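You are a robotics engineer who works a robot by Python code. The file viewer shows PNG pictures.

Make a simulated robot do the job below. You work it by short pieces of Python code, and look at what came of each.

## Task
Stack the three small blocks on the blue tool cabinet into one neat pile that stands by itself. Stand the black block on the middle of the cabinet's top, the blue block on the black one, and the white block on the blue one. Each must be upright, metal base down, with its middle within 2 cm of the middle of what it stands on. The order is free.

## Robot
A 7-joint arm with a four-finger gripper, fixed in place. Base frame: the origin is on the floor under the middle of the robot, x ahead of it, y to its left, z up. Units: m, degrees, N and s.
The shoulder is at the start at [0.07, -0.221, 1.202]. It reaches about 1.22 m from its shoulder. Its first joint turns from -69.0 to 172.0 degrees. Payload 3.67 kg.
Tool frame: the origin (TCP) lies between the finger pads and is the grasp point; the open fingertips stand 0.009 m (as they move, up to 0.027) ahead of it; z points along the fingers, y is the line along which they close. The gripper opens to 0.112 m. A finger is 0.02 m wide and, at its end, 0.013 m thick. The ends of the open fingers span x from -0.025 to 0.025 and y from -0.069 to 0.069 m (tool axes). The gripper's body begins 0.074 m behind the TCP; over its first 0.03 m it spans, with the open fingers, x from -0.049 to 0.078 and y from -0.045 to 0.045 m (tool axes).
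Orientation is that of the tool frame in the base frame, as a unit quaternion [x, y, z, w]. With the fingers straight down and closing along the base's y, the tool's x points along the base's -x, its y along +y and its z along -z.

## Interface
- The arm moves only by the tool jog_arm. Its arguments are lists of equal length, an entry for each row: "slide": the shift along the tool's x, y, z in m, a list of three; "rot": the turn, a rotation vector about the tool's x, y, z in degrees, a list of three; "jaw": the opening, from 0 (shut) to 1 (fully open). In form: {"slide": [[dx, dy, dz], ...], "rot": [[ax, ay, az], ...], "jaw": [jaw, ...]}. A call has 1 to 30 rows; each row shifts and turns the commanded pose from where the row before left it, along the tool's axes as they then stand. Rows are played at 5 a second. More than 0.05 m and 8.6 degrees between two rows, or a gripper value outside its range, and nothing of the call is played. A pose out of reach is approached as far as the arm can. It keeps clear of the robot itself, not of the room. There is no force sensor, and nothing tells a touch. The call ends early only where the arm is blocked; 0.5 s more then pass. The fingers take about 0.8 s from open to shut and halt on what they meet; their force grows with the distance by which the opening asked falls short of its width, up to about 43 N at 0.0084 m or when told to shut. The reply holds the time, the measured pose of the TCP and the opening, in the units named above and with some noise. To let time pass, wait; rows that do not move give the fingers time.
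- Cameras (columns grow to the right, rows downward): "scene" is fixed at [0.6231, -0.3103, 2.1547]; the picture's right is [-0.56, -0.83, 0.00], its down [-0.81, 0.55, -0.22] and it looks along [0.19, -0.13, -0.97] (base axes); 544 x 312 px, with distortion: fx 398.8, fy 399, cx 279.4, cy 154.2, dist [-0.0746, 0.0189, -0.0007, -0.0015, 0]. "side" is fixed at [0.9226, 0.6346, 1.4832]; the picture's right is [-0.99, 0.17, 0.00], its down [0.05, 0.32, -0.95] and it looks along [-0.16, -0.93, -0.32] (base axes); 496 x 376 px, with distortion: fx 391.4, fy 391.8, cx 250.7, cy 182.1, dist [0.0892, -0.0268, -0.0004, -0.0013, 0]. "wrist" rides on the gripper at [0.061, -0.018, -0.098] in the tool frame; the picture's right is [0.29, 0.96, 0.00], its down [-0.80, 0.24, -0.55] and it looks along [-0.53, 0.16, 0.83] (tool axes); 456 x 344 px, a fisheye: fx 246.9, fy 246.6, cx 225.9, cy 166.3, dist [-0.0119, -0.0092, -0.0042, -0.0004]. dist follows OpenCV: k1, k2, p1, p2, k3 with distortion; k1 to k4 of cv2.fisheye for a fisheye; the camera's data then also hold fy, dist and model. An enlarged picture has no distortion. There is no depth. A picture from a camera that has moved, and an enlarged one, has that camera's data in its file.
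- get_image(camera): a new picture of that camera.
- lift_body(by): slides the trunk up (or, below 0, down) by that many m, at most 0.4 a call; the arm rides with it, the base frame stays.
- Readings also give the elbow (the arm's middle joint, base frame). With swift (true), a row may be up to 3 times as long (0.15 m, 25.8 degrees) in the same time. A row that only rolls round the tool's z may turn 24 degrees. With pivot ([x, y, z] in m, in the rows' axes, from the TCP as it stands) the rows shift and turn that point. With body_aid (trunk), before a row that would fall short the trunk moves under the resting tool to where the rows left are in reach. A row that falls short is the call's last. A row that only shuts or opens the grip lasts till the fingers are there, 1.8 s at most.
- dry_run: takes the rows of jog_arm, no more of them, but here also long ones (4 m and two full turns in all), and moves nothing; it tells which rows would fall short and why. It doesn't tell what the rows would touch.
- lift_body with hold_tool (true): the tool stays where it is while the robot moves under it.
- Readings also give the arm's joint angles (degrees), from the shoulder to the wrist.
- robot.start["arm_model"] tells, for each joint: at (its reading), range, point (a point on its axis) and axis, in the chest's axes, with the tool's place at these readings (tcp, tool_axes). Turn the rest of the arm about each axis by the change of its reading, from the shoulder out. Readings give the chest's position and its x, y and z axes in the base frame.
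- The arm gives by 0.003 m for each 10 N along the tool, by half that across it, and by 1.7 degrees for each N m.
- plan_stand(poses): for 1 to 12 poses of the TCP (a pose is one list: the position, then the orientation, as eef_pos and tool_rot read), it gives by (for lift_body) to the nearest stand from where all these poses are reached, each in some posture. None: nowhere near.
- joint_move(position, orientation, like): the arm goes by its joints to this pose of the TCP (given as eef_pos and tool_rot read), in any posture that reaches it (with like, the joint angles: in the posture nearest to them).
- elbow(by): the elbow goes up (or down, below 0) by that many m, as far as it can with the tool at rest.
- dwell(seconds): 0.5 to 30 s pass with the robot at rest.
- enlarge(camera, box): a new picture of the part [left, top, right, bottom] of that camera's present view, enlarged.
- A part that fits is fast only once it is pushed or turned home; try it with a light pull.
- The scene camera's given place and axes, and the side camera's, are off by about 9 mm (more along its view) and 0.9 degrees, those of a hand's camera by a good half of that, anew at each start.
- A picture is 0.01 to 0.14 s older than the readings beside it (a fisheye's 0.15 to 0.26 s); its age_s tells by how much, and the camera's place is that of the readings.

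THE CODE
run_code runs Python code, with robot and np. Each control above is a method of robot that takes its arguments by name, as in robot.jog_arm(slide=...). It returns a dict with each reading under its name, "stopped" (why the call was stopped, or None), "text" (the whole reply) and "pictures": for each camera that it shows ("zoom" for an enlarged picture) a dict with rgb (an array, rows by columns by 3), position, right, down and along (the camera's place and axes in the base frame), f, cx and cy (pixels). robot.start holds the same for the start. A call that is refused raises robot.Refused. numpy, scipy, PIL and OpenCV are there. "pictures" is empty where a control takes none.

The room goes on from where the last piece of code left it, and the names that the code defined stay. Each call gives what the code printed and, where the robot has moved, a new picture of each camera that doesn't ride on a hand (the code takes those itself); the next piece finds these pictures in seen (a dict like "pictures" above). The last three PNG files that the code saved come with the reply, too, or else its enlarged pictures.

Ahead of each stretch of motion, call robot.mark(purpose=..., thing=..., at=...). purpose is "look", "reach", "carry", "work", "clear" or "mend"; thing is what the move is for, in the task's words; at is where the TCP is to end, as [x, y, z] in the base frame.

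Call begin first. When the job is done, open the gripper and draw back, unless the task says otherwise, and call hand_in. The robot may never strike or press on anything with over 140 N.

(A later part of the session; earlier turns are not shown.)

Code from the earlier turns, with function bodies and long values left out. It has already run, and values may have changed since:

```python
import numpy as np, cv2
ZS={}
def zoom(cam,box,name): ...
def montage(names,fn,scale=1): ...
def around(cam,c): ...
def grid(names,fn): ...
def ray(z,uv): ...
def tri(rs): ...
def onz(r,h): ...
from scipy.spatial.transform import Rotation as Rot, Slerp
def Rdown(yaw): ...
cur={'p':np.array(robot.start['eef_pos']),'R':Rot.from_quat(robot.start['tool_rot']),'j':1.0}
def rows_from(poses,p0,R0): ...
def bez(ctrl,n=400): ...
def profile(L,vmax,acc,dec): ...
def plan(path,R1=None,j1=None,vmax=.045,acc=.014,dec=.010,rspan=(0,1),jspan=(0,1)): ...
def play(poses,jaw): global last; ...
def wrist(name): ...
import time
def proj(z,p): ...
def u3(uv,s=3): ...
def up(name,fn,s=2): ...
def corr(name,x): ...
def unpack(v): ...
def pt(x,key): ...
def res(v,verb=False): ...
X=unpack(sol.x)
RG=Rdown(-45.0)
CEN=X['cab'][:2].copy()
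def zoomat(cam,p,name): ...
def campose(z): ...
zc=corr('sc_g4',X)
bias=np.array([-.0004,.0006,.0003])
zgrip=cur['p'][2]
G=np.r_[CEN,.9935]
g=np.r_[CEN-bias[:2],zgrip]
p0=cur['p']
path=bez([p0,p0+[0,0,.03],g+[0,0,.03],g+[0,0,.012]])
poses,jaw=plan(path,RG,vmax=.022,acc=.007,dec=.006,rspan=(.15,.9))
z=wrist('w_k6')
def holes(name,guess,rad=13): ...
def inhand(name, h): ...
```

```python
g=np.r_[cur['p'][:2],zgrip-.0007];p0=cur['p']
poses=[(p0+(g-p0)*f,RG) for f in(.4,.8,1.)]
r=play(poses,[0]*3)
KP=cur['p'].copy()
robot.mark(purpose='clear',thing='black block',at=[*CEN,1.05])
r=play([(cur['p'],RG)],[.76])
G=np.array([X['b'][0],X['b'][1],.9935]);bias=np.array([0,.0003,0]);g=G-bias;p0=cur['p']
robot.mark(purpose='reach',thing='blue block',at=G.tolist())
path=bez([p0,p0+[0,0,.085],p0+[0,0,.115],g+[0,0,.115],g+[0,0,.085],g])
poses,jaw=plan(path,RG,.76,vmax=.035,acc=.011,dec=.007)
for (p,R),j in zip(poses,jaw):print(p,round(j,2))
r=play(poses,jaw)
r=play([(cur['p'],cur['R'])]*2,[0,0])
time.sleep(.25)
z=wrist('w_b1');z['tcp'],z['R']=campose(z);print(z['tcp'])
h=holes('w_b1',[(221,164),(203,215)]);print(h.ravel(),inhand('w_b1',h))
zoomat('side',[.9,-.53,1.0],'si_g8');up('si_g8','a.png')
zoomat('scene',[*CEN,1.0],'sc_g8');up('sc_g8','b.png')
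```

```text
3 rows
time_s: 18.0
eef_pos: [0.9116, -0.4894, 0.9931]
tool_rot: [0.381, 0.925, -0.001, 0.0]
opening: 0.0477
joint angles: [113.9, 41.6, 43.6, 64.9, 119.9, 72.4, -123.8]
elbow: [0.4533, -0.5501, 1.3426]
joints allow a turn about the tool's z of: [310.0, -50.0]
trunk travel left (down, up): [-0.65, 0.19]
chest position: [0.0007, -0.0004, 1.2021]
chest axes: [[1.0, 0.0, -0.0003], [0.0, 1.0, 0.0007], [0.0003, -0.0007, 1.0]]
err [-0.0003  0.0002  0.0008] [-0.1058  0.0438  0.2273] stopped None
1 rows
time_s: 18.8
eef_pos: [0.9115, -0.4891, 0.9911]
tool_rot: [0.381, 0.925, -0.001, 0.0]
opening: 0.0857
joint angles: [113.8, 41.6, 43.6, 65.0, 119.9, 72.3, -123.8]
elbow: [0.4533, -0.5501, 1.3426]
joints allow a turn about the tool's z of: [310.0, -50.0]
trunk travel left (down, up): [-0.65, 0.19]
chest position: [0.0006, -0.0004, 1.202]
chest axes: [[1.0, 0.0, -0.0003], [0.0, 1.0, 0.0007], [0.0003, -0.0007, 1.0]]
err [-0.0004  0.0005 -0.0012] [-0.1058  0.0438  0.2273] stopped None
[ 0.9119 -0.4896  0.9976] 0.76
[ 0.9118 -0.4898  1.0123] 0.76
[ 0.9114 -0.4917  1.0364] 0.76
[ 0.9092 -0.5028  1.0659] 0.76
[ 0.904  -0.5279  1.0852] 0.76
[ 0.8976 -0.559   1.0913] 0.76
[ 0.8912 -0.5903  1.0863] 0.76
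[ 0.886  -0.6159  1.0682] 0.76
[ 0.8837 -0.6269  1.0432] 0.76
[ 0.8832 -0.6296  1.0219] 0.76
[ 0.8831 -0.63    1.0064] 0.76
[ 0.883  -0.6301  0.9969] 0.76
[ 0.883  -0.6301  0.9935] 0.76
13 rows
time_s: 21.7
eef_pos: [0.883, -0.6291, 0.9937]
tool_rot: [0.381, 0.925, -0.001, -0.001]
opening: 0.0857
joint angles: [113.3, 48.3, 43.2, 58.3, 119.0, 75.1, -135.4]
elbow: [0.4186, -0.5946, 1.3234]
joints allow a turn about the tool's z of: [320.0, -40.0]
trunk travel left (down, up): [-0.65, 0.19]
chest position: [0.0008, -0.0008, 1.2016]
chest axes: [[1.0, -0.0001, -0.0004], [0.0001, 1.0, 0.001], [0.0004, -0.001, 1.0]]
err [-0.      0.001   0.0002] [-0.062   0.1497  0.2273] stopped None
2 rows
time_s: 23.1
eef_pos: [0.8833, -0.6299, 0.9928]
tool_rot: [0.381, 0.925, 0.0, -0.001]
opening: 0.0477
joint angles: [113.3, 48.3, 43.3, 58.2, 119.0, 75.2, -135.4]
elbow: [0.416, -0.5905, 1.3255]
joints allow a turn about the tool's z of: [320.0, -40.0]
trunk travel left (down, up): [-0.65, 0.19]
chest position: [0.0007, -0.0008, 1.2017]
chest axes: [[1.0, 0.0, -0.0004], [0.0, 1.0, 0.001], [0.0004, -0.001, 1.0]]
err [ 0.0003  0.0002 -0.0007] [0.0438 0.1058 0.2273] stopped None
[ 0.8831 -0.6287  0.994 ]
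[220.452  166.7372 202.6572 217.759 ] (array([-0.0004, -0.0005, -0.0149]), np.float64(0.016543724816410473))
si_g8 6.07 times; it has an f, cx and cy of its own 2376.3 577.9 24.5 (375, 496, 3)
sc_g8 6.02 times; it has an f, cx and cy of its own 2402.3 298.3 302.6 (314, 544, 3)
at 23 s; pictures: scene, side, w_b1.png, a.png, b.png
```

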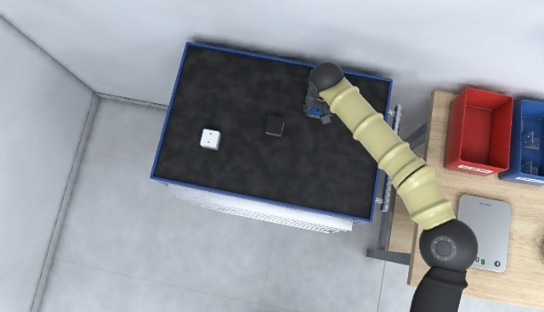

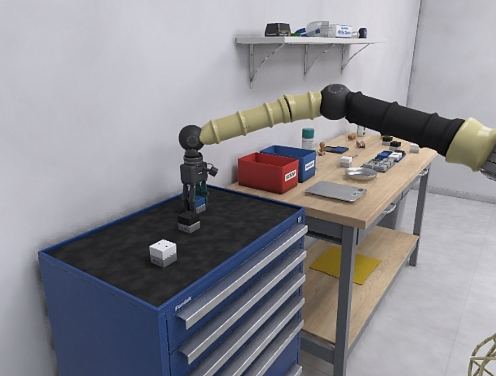

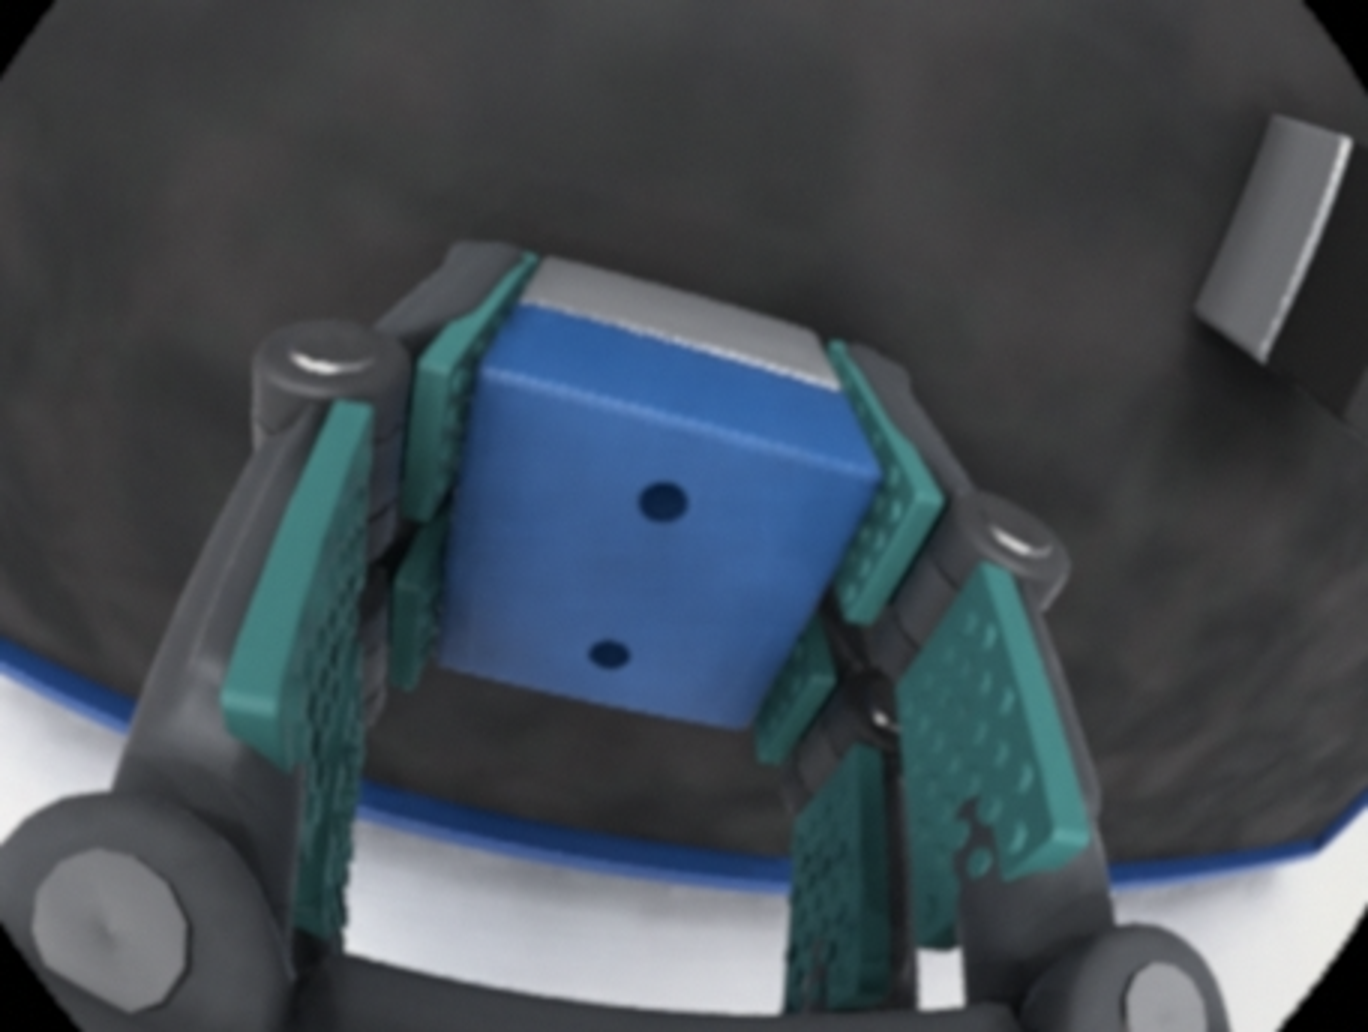

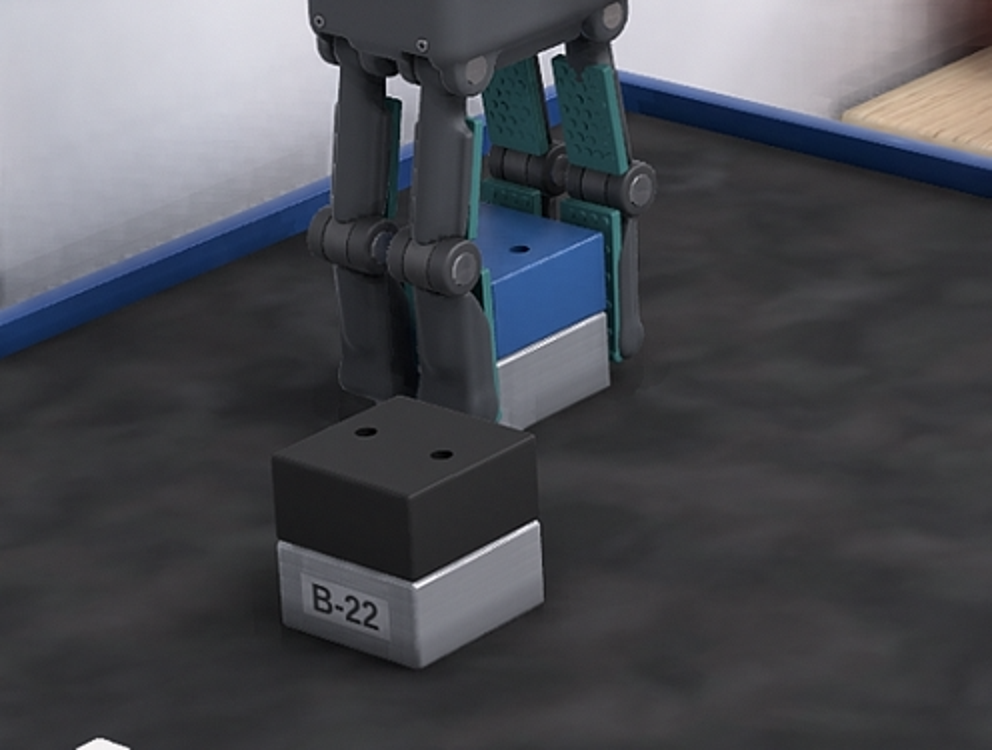

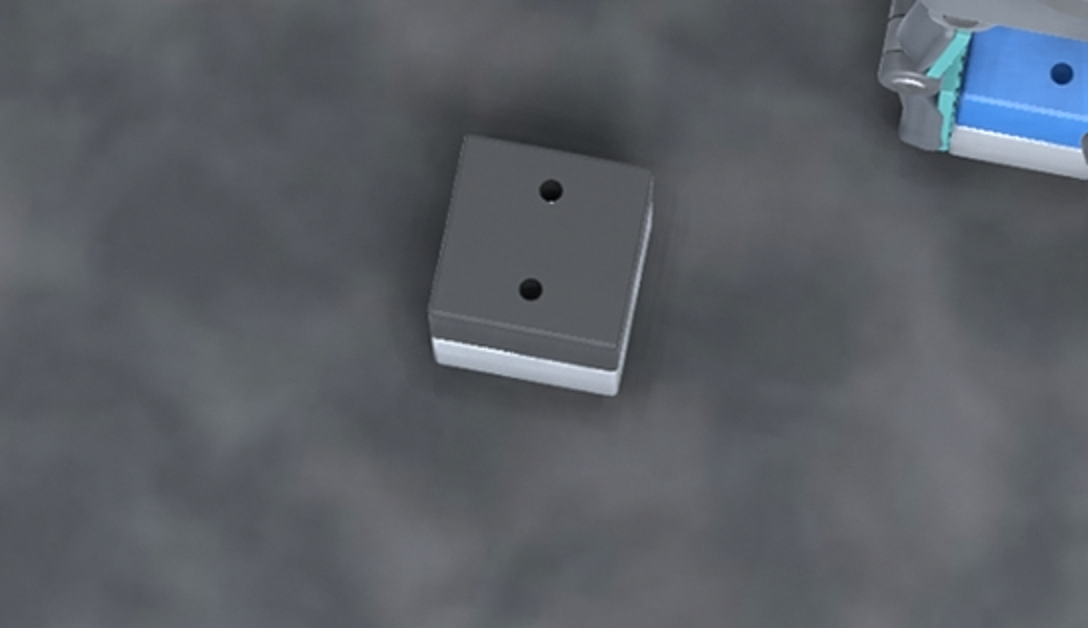

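```python
k1,e1=tri([ray(corr('sc_g8',X),u3((551,190),2)),ray(corr('si_g8',X),u3((366,432),2))])
k2,e2=tri([ray(corr('sc_g8',X),u3((530.5,289.5),2)),ray(corr('si_g8',X),u3((441.5,454.5),2))])
KB=(k1+k2)/2;print('black',KB,e1,e2,np.degrees(np.arctan2(*(k1-k2)[1::-1])),'from middle',KB[:2]-CEN)
H=.0483
zgrip=cur['p'][2]
# same TCP as for the black block, corrected by the two in-hand offsets
g=np.r_[KP[:2]+RG.apply([.0018+.0004,0,0])[:2],zgrip+H];print(g)
robot.mark(purpose='carry',thing='blue block',at=g.tolist())
p0=cur['p']
path=bez([p0,p0+[0,0,.06],p0+[0,0,.09],g+[0,0,.04],g+[0,0,.03],g+[0,0,.009]])
poses,jaw=plan(path,RG,vmax=.028,acc=.007,dec=.006)
for (p,R),j in zip(poses,jaw):print(p,round(j,2))
r=play(poses,jaw)
time.sleep(.25)
z=wrist('w_b2');z['tcp'],z['R']=campose(z);print(z['tcp'])
if r['opening']>.04:
    h=holes('w_b2',[(221,166),(203,217)]);print(h.ravel(),inhand('w_b2',h))
zoomat('side',[*CEN,1.02],'si_g9');up('si_g9','a.png')
zoomat('scene',[*CEN,1.02],'sc_g9');up('sc_g9','b.png')
```

```text
black [ 0.9103 -0.489   1.0089] [np.float64(0.0002166682701853071), np.float64(0.00021666827018534536)] [np.float64(0.00012292983076402802), np.float64(0.0001229298307639258)] -44.97244015806522 from middle [-0.0012 -0.    ]
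[ 0.9103 -0.488   1.0418]
[ 0.883  -0.6301  0.9972] 0.0
[ 0.8831 -0.6299  1.0074] 0.0
[ 0.8834 -0.6283  1.0241] 0.0
[ 0.8851 -0.6192  1.0454] 0.0
[ 0.8891 -0.5983  1.0619] 0.0
[ 0.894  -0.573   1.0702] 0.0
[ 0.8991 -0.5466  1.0738] 0.0
[ 0.9039 -0.5215  1.0735] 0.0
[ 0.9076 -0.5021  1.0699] 0.0
[ 0.9099 -0.4904  1.0623] 0.0
[ 0.9103 -0.4881  1.054 ] 0.0
[ 0.9103 -0.488   1.0508] 0.0
12 rows
time_s: 25.8
eef_pos: [0.9113, -0.4867, 1.0509]
tool_rot: [0.381, 0.925, 0.001, -0.002]
opening: 0.0477
joint angles: [117.2, 41.7, 44.9, 64.8, 120.0, 76.8, -123.6]
elbow: [0.4429, -0.5474, 1.3667]
joints allow a turn about the tool's z of: [310.0, -50.0]
trunk travel left (down, up): [-0.65, 0.19]
chest position: [0.0009, -0.0007, 1.2019]
chest axes: [[1.0, 0.0, -0.0005], [0.0, 1.0, 0.0009], [0.0005, -0.0009, 1.0]]
err [0.001  0.0013 0.0001] [0.1935 0.1678 0.2273] stopped None
[ 0.9098 -0.4857  1.0507]
[220.4764 166.5008 202.433  217.7933] (array([-0.0001, -0.0006, -0.0153]), np.float64(0.15402877259453304))
si_g9 6.07 times; it has an f, cx and cy of its own 2376.3 602.1 24.5 (375, 496, 3)
sc_g9 6.01 times; it has an f, cx and cy of its own 2398.4 304.5 314.5 (314, 544, 3)
at 26 s; pictures: scene, side, w_b2.png, a.png, b.png
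```

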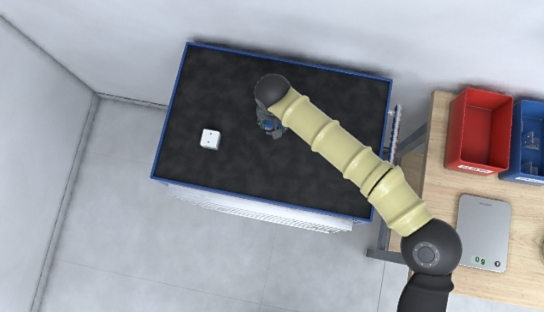

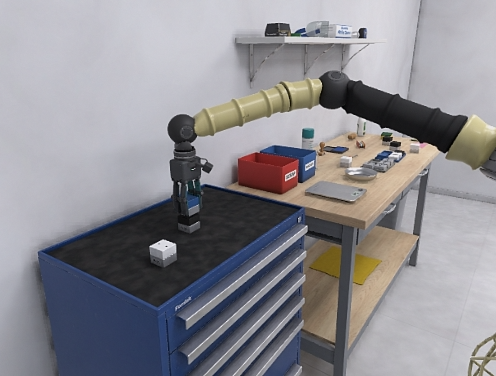

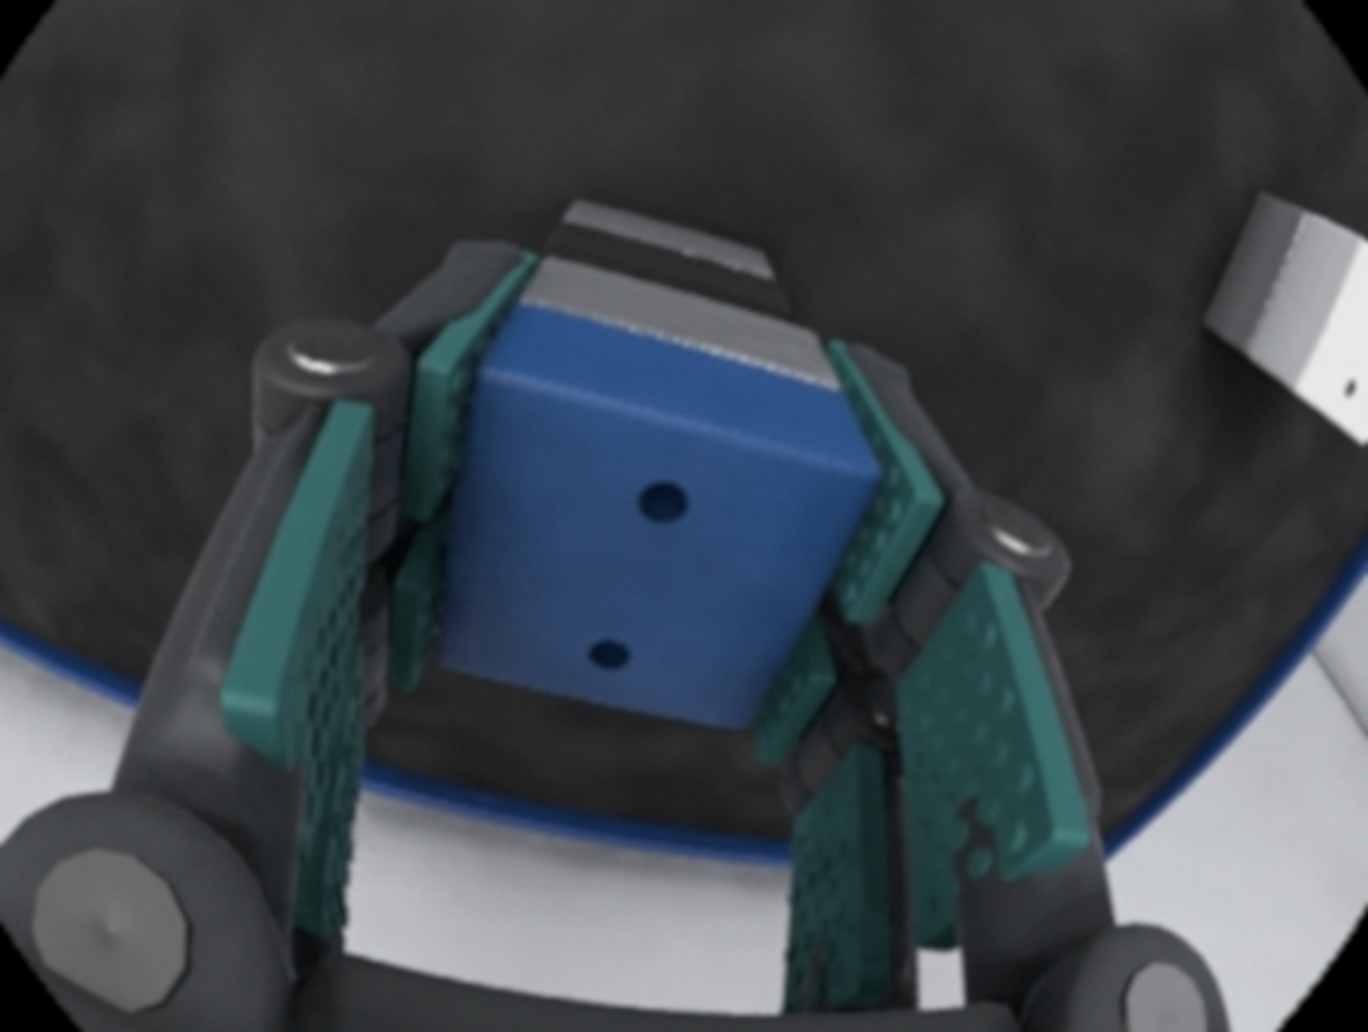

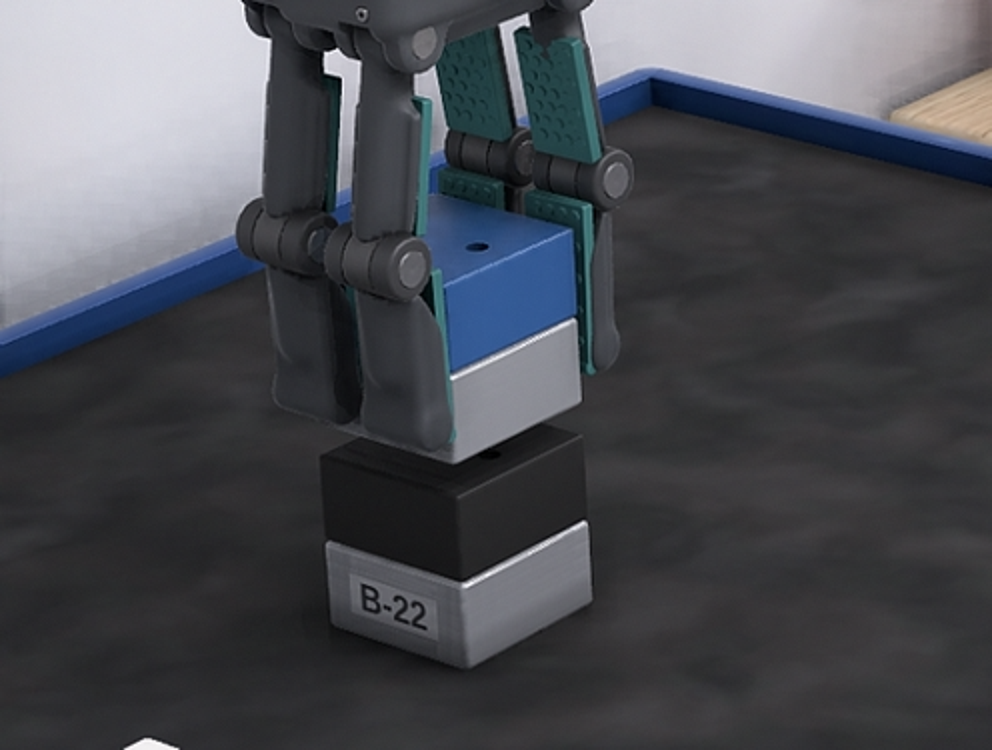

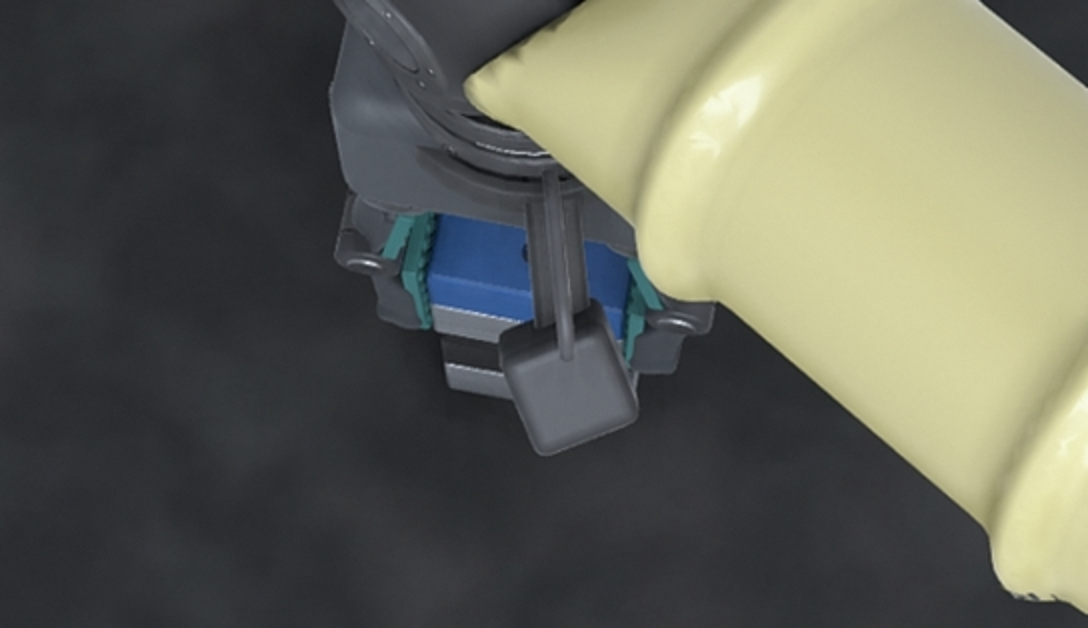

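```python
p0=cur['p'];g=p0+[-.0003,-.0013,-.0095]
poses=[(p0+(g-p0)*np.array([a,a,f]),RG) for a,f in((.7,.4),(1,.8),(1,1.))]
r=play(poses,[0]*3)
BP=cur['p'].copy()
robot.mark(purpose='clear',thing='blue block',at=[*CEN,1.10])
r=play([(cur['p'],RG)],[.76])
G=np.array([X['wh'][0],X['wh'][1],.9935]);bias=np.array([0.0003,.0008,0]);g=G-bias;p0=cur['p']
robot.mark(purpose='reach',thing='white block',at=G.tolist())
path=bez([p0,p0+[0,0,.075],p0+[0,0,.11],g+[0,0,.15],g+[0,0,.10],g])
poses,jaw=plan(path,RG,.76,vmax=.038,acc=.011,dec=.007)
for (p,R),j in zip(poses,jaw):print(p,round(j,2))
r=play(poses,jaw)
r=play([(cur['p'],cur['R'])]*2,[0,0])
time.sleep(.25)
z=wrist('w_w1');z['tcp'],z['R']=campose(z);print(z['tcp'])
h=holes('w_w1',[(221,166),(203,217)]);print(h.ravel(),inhand('w_w1',h))
zoomat('side',[*CEN,1.02],'si_g10');up('si_g10','a.png')
zoomat('scene',[*CEN,1.02],'sc_g10');up('sc_g10','b.png')
```

```text
3 rows
time_s: 26.9
eef_pos: [0.9097, -0.4901, 1.0418]
tool_rot: [0.381, 0.925, 0.0, -0.001]
opening: 0.0477
joint angles: [116.8, 42.0, 44.8, 65.0, 119.7, 76.2, -123.7]
elbow: [0.44, -0.5483, 1.3618]
joints allow a turn about the tool's z of: [310.0, -50.0]
trunk travel left (down, up): [-0.65, 0.19]
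chest position: [0.0008, -0.0005, 1.2019]
chest axes: [[1.0, 0.0, -0.0004], [0.0, 1.0, 0.0008], [0.0004, -0.0008, 1.0]]
err [-0.0003 -0.0008  0.0005] [0.0438 0.1058 0.2273] stopped None
1 rows
time_s: 27.5
eef_pos: [0.9099, -0.4882, 1.0411]
tool_rot: [0.381, 0.925, 0.0, -0.001]
opening: 0.0857
joint angles: [116.7, 41.9, 44.9, 65.0, 119.8, 76.2, -123.6]
elbow: [0.4443, -0.5494, 1.3622]
joints allow a turn about the tool's z of: [310.0, -50.0]
trunk travel left (down, up): [-0.65, 0.19]
chest position: [0.0007, -0.0006, 1.2019]
chest axes: [[1.0, 0.0, -0.0003], [0.0, 1.0, 0.0008], [0.0003, -0.0008, 1.0]]
err [-0.0001  0.0011 -0.0002] [0.0438 0.1058 0.2273] stopped None
[ 0.91   -0.4893  1.0469] 0.76
[ 0.9102 -0.489   1.0626] 0.76
[ 0.9118 -0.4847  1.0878] 0.76
[ 0.9197 -0.4644  1.1141] 0.76
[ 0.9321 -0.4325  1.1256] 0.76
[ 0.9452 -0.3988  1.1262] 0.76
[ 0.958  -0.3657  1.1185] 0.76
[ 0.9695 -0.3361  1.1013] 0.76
[ 0.9774 -0.3156  1.0742] 0.76
[ 0.9806 -0.3075  1.0464] 0.76
[ 0.9814 -0.3053  1.0237] 0.76
[ 0.9816 -0.3049  1.0072] 0.76
[ 0.9816 -0.3048  0.9972] 0.76
[ 0.9816 -0.3048  0.9935] 0.76
14 rows
time_s: 30.6
eef_pos: [0.9803, -0.3048, 0.9939]
tool_rot: [0.381, 0.925, -0.001, -0.001]
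opening: 0.0857
joint angles: [109.0, 26.1, 47.2, 56.8, 124.3, 73.3, -116.1]
elbow: [0.5294, -0.4261, 1.3362]
joints allow a turn about the tool's z of: [300.0, -60.0]
trunk travel left (down, up): [-0.65, 0.19]
chest position: [0.0007, -0.0002, 1.2017]
chest axes: [[1.0, 0.0001, -0.0004], [-0.0001, 1.0, 0.0005], [0.0004, -0.0005, 1.0]]
err [-0.0013  0.      0.0004] [-0.062   0.1497  0.2273] stopped None
2 rows
time_s: 31.6
eef_pos: [0.982, -0.3048, 0.9955]
tool_rot: [0.383, 0.924, 0.001, 0.0]
opening: 0.0481
joint angles: [109.0, 26.1, 47.3, 56.7, 124.3, 73.4, -116.2]
elbow: [0.5294, -0.4261, 1.3362]
joints allow a turn about the tool's z of: [300.0, -60.0]
trunk travel left (down, up): [-0.65, 0.19]
chest position: [-0.0004, 0.0, 1.203]
chest axes: [[1.0, 0.0, 0.0], [0.0, 1.0, 0.0004], [0.0, -0.0004, 1.0]]
err [0.0004 0.     0.002 ] [ 0.1058 -0.0438 -0.0282] stopped None
[ 0.9799 -0.3031  0.9936]
[220.4392 164.2423 202.4615 215.2257] (array([-0.0002, -0.0007, -0.0138]), np.float64(0.29532725364524015))
si_g10 6.07 times; it has an f, cx and cy of its own 2376.3 602.1 24.5 (375, 496, 3)
sc_g10 6.01 times; it has an f, cx and cy of its own 2398.4 304.5 314.5 (314, 544, 3)
at 32 s; pictures: scene, side, w_w1.png, a.png, b.png
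```

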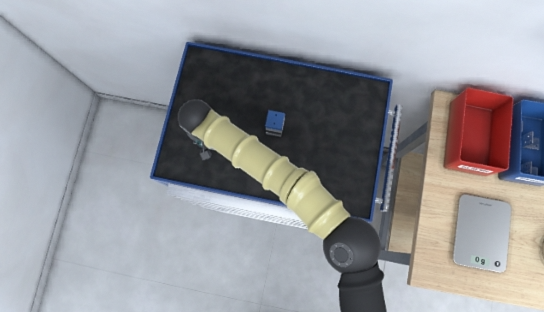

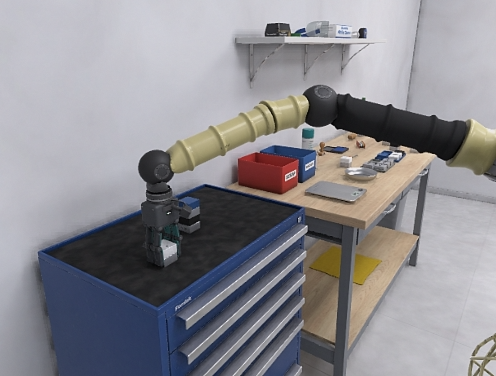

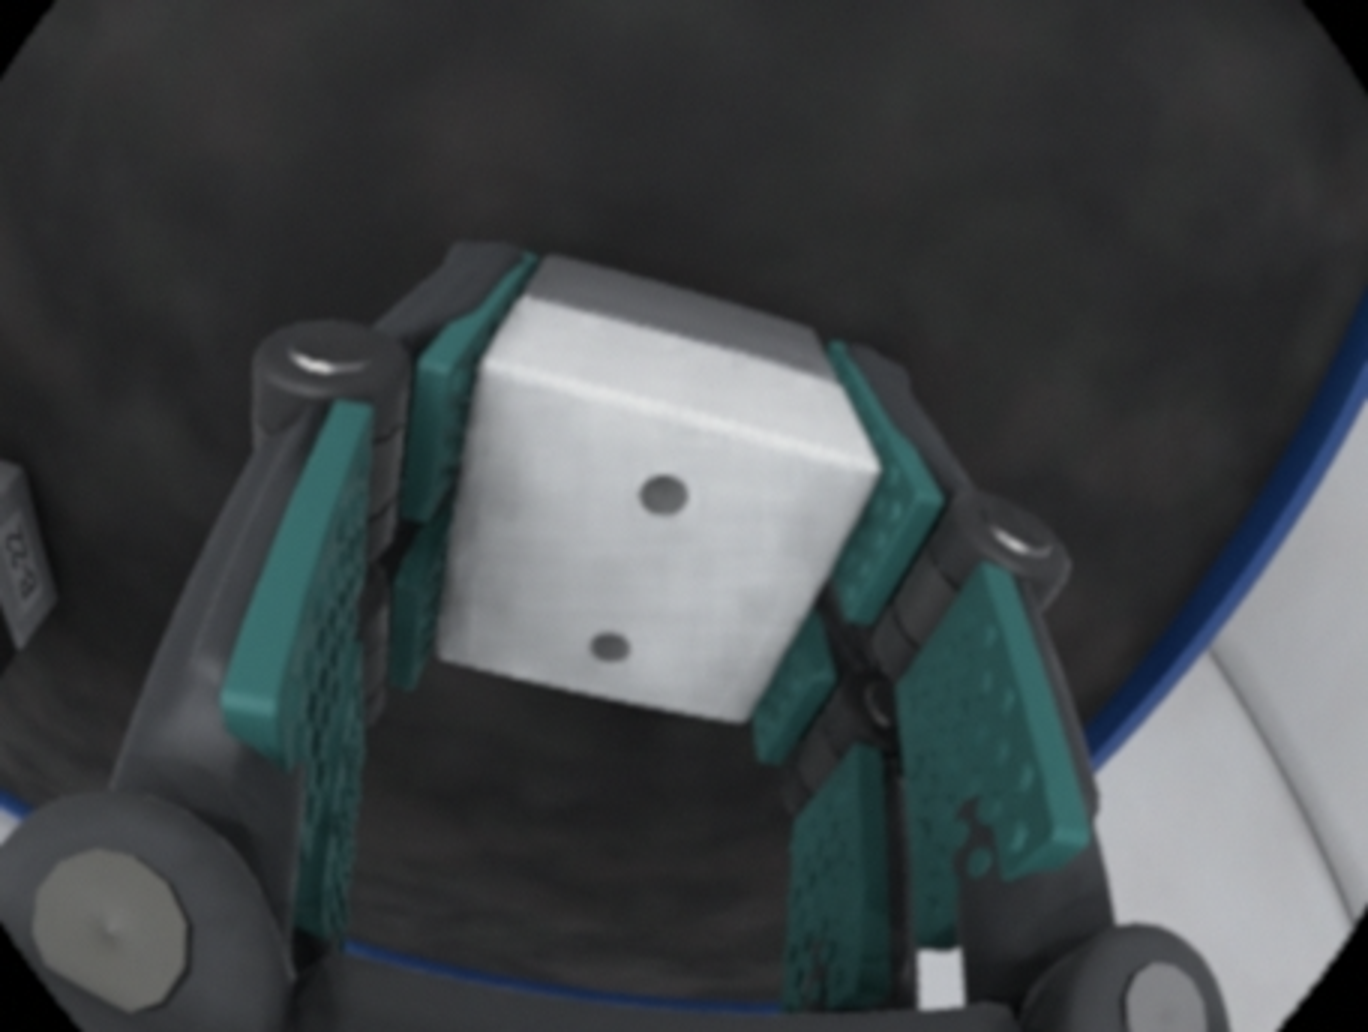

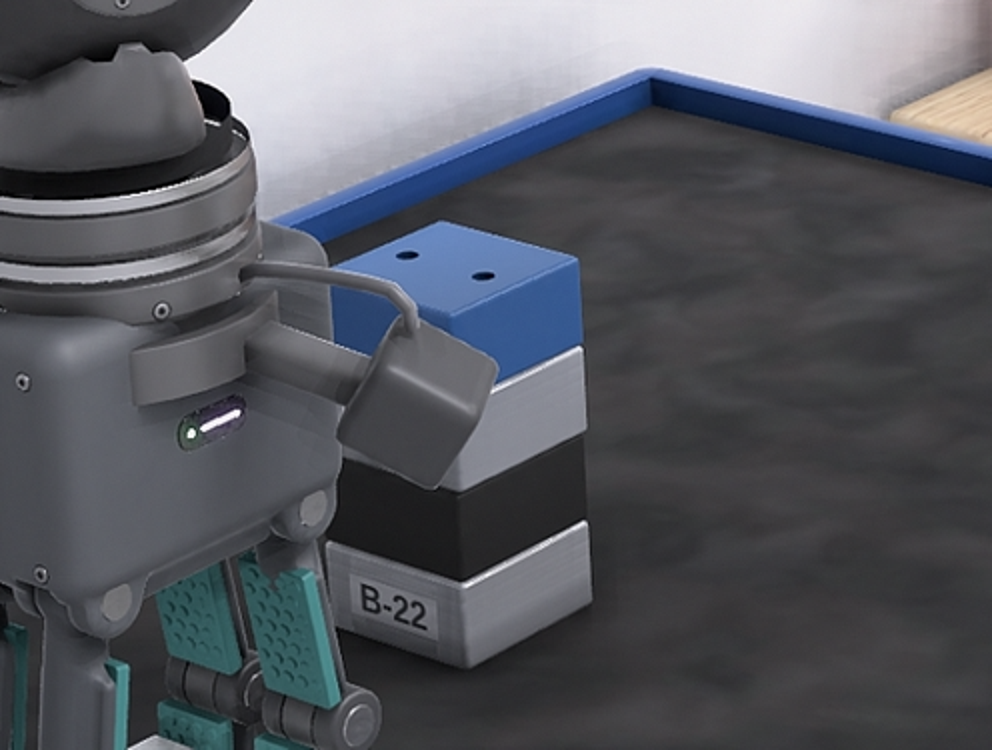

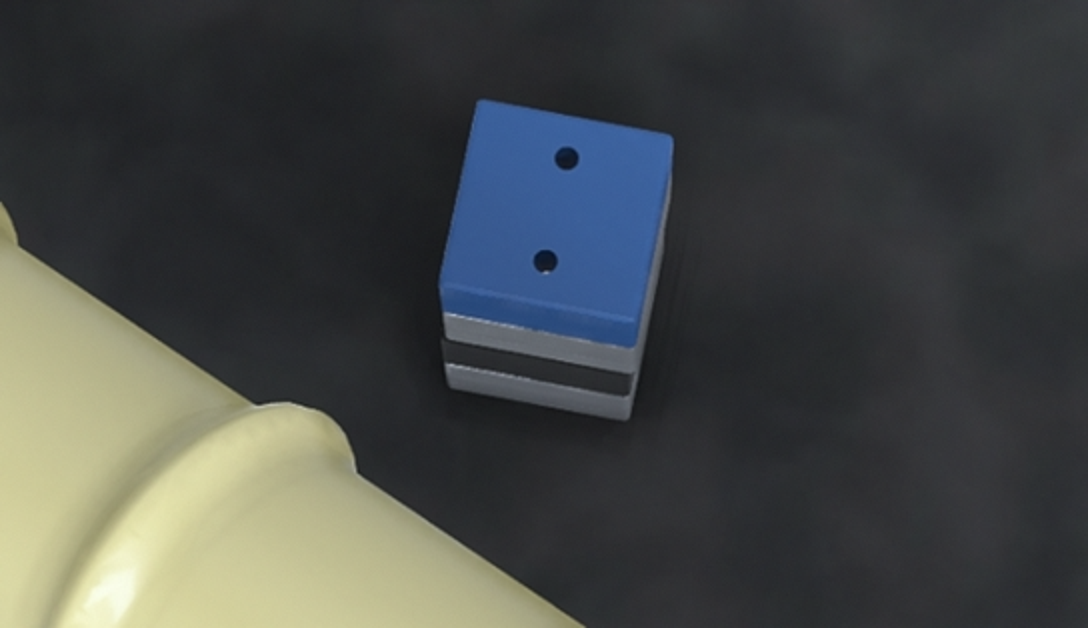

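```python
b1,e1=tri([ray(corr('sc_g10',X),u3((566.5,158),2)),ray(corr('si_g10',X),u3((407.5,255),2))])
b2,e2=tri([ray(corr('sc_g10',X),u3((545.5,261),2)),ray(corr('si_g10',X),u3((483.5,276),2))])
BB=(b1+b2)/2;print('blue',BB,e1,e2,np.degrees(np.arctan2(*(b1-b2)[1::-1])),'from black',BB-KB)
zgrip=cur['p'][2];H=BB[2]-KB[2]
g=np.r_[BP[:2]+[0,.0003],zgrip+2*H];print(g)
robot.mark(purpose='carry',thing='white block',at=g.tolist())
p0=cur['p']
path=bez([p0,p0+[0,0,.08],p0+[0,0,.14],g+[0,0,.05],g+[0,0,.035],g+[0,0,.009]])
poses,jaw=plan(path,RG,vmax=.030,acc=.007,dec=.006)
for (p,R),j in zip(poses,jaw):print(p,round(j,2))
r=play(poses,jaw)
time.sleep(.25)
z=wrist('w_w2');z['tcp'],z['R']=campose(z);print(z['tcp'])
if r['opening']>.04:
    h=holes('w_w2',[(221,165),(203,216)]);print(h.ravel(),inhand('w_w2',h))
zoomat('side',[*CEN,1.05],'si_g11');up('si_g11','a.png')
zoomat('scene',[*CEN,1.05],'sc_g11');up('sc_g11','b.png')
```

```text
blue [ 0.9092 -0.4896  1.0569] [np.float64(0.00015770082341273723), np.float64(0.00015770082341337385)] [np.float64(3.326751808800513e-05), np.float64(3.3267518087870394e-05)] -44.89940141915222 from black [-0.0011 -0.0006  0.048 ]
[ 0.91   -0.489   1.0896]
[ 0.9816 -0.3048  0.9971] 0.0
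[ 0.9816 -0.3049  1.007 ] 0.0
[ 0.9813 -0.3056  1.0232] 0.0
[ 0.98   -0.309   1.0454] 0.0
[ 0.9759 -0.3196  1.0708] 0.0
[ 0.9688 -0.3378  1.0914] 0.0
[ 0.9599 -0.3606  1.1061] 0.0
[ 0.9503 -0.3855  1.116 ] 0.0
[ 0.9402 -0.4114  1.1222] 0.0
[ 0.9299 -0.4378  1.1249] 0.0
[ 0.921  -0.4608  1.124 ] 0.0
[ 0.9142 -0.4783  1.1193] 0.0
[ 0.9106 -0.4876  1.11  ] 0.0
[ 0.91   -0.489   1.1017] 0.0
[ 0.91   -0.489   1.0986] 0.0
15 rows
time_s: 34.9
eef_pos: [0.9098, -0.4897, 1.0987]
tool_rot: [0.383, 0.924, 0.001, 0.0]
opening: 0.0481
joint angles: [119.9, 41.4, 45.4, 63.4, 120.7, 80.5, -124.5]
elbow: [0.4379, -0.5452, 1.3829]
joints allow a turn about the tool's z of: [310.0, -50.0]
trunk travel left (down, up): [-0.65, 0.19]
chest position: [0.0002, -0.0017, 1.2008]
chest axes: [[1.0, -0.0001, -0.0005], [0.0001, 1.0, 0.0008], [0.0005, -0.0008, 1.0]]
err [-0.0002 -0.0007  0.0001] [ 0.1058 -0.0438 -0.0282] stopped None
[ 0.9092 -0.4905  1.0987]
[220.7859 164.0102 202.6072 215.2833] (array([ 0.0002, -0.0006, -0.0142]), np.float64(0.3426820500675988))
si_g11 6.07 times; it has an f, cx and cy of its own 2376.3 602.4 85.2 (375, 496, 3)
sc_g11 6.01 times; it has an f, cx and cy of its own 2398.4 304.5 332.6 (314, 544, 3)
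at 35 s; pictures: scene, side, w_w2.png, a.png, b.png
```

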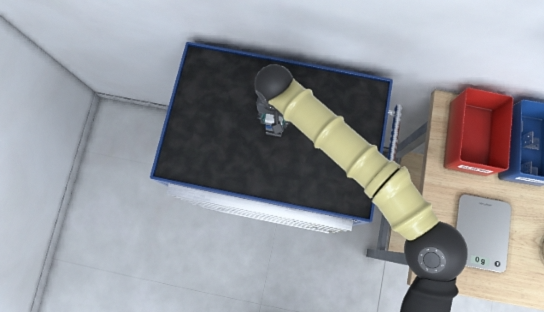

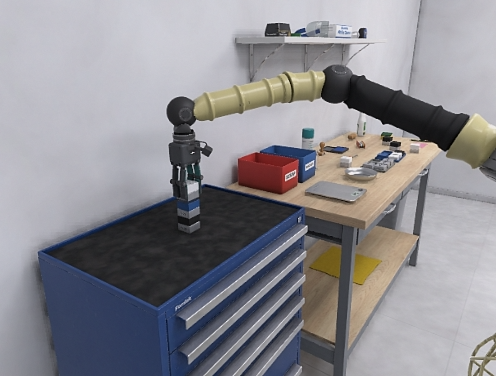

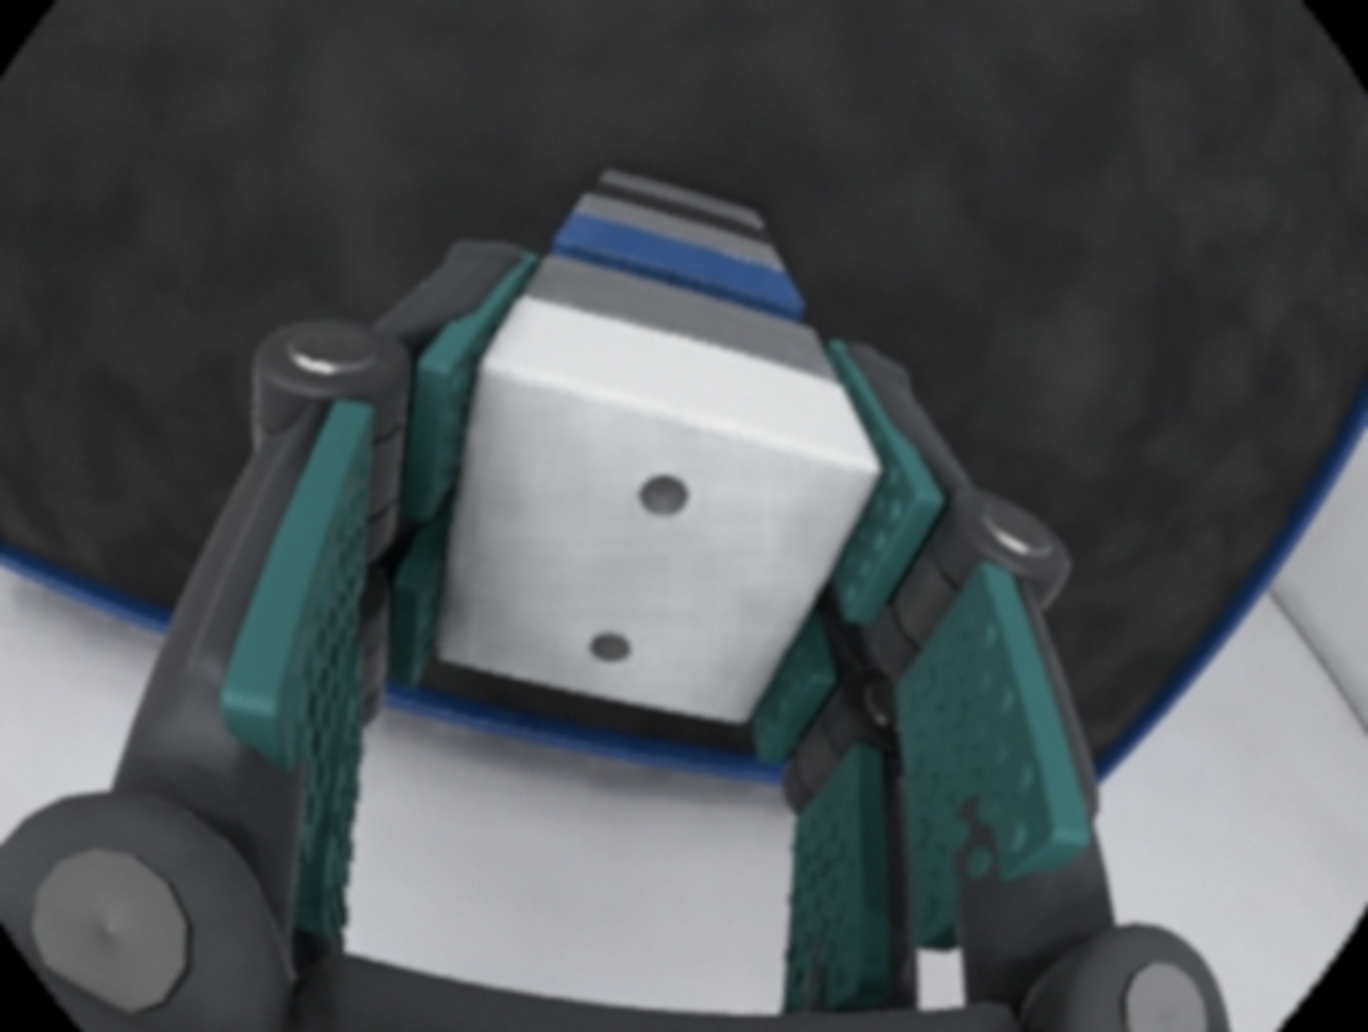

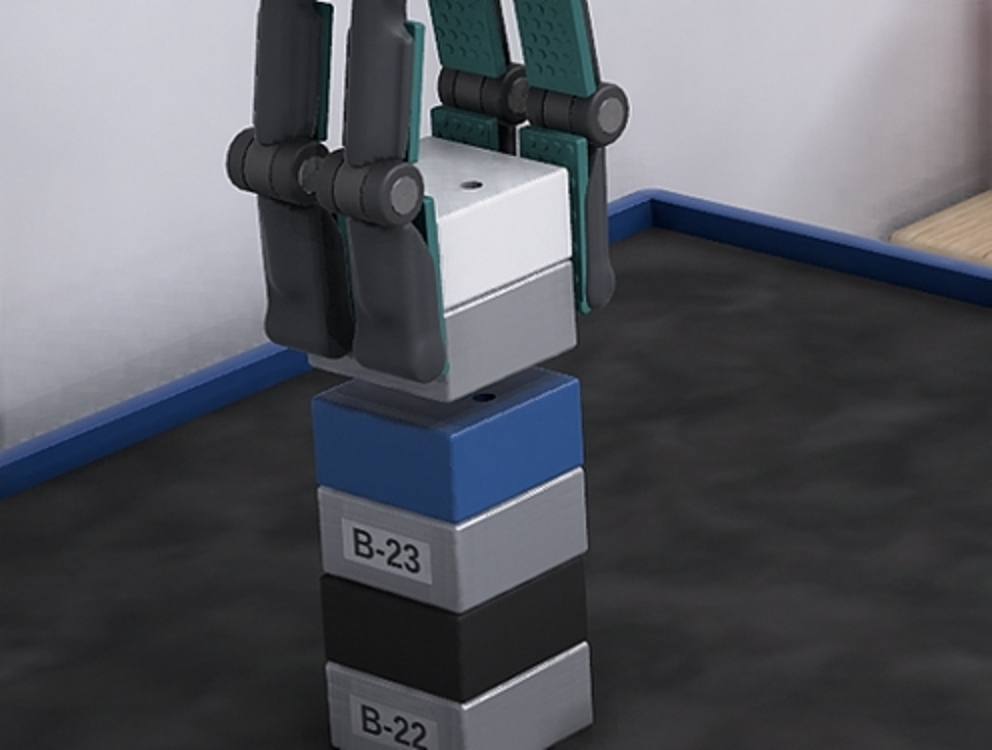

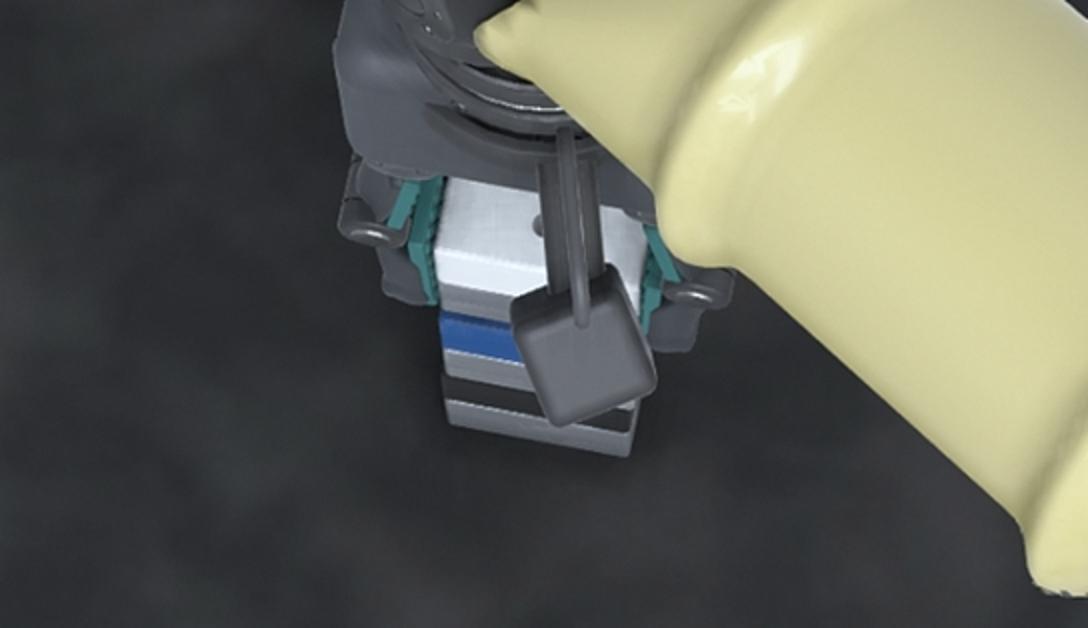

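```python
p0=cur['p'];g=p0+[-.0004,.0004,-.0093]
poses=[(p0+(g-p0)*np.array([a,a,f]),RG) for a,f in((.7,.4),(1,.8),(1,1.))]
r=play(poses,[0]*3)
g=np.array([.80,-.44,1.26])
robot.mark(purpose='clear',thing='white block',at=g.tolist())
r=play([(cur['p'],RG)],[.76])
p0=cur['p']
path=bez([p0,p0+[0,0,.08],p0+[0,0,.14],g])
poses,jaw=plan(path,RG,1.0,vmax=.038,acc=.011,dec=.010,jspan=(.1,.6))
r=play(poses,jaw)
zoomat('side',[*CEN,1.03],'si_f');up('si_f','a.png')
zoomat('scene',[*CEN,1.05],'sc_f');up('sc_f','b.png')
```

```text
3 rows
time_s: 35.7
eef_pos: [0.9087, -0.4887, 1.0916]
tool_rot: [0.383, 0.924, 0.002, -0.001]
opening: 0.0481
joint angles: [120.0, 41.3, 44.3, 63.9, 121.4, 79.4, -124.4]
elbow: [0.4346, -0.5465, 1.3838]
joints allow a turn about the tool's z of: [310.0, -50.0]
trunk travel left (down, up): [-0.65, 0.19]
chest position: [-0.0001, -0.0016, 1.2003]
chest axes: [[1.0, 0.0, -0.0002], [0.0, 1.0, 0.0008], [0.0002, -0.0008, 1.0]]
err [-0.0009 -0.0001  0.0023] [ 0.2555  0.0182 -0.0282] stopped None
1 rows
time_s: 36.6
eef_pos: [0.9097, -0.4891, 1.0895]
tool_rot: [0.383, 0.924, 0.002, -0.001]
opening: 0.0854
joint angles: [119.9, 41.3, 44.3, 63.9, 121.3, 79.3, -124.5]
elbow: [0.4346, -0.5465, 1.3838]
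joints allow a turn about the tool's z of: [310.0, -50.0]
trunk travel left (down, up): [-0.65, 0.19]
chest position: [0.0009, -0.0001, 1.2022]
chest axes: [[1.0, 0.0, -0.0003], [0.0, 1.0, 0.0007], [0.0003, -0.0007, 1.0]]
err [ 0.0001 -0.0005  0.0002] [ 0.2555  0.0182 -0.0282] stopped None
10 rows
time_s: 39.0
eef_pos: [0.7987, -0.4416, 1.2612]
tool_rot: [0.382, 0.924, 0.001, 0.001]
opening: 0.1119
joint angles: [138.7, 46.7, 44.4, 80.7, 121.6, 89.5, -114.2]
elbow: [0.3391, -0.5832, 1.4647]
joints allow a turn about the tool's z of: [310.0, -60.0]
trunk travel left (down, up): [-0.65, 0.19]
chest position: [0.0008, -0.0001, 1.2022]
chest axes: [[1.0, 0.0, -0.0003], [0.0, 1.0, 0.0008], [0.0003, -0.0008, 1.0]]
err [-0.0013 -0.0016  0.0012] [ 0.062  -0.1497  0.0776] stopped None
si_f 6.07 times; it has an f, cx and cy of its own 2376.3 602.1 42.8 (375, 496, 3)
sc_f 6.01 times; it has an f, cx and cy of its own 2398.4 304.5 332.6 (314, 544, 3)
at 39 s; pictures: scene, side, a.png, b.png
```

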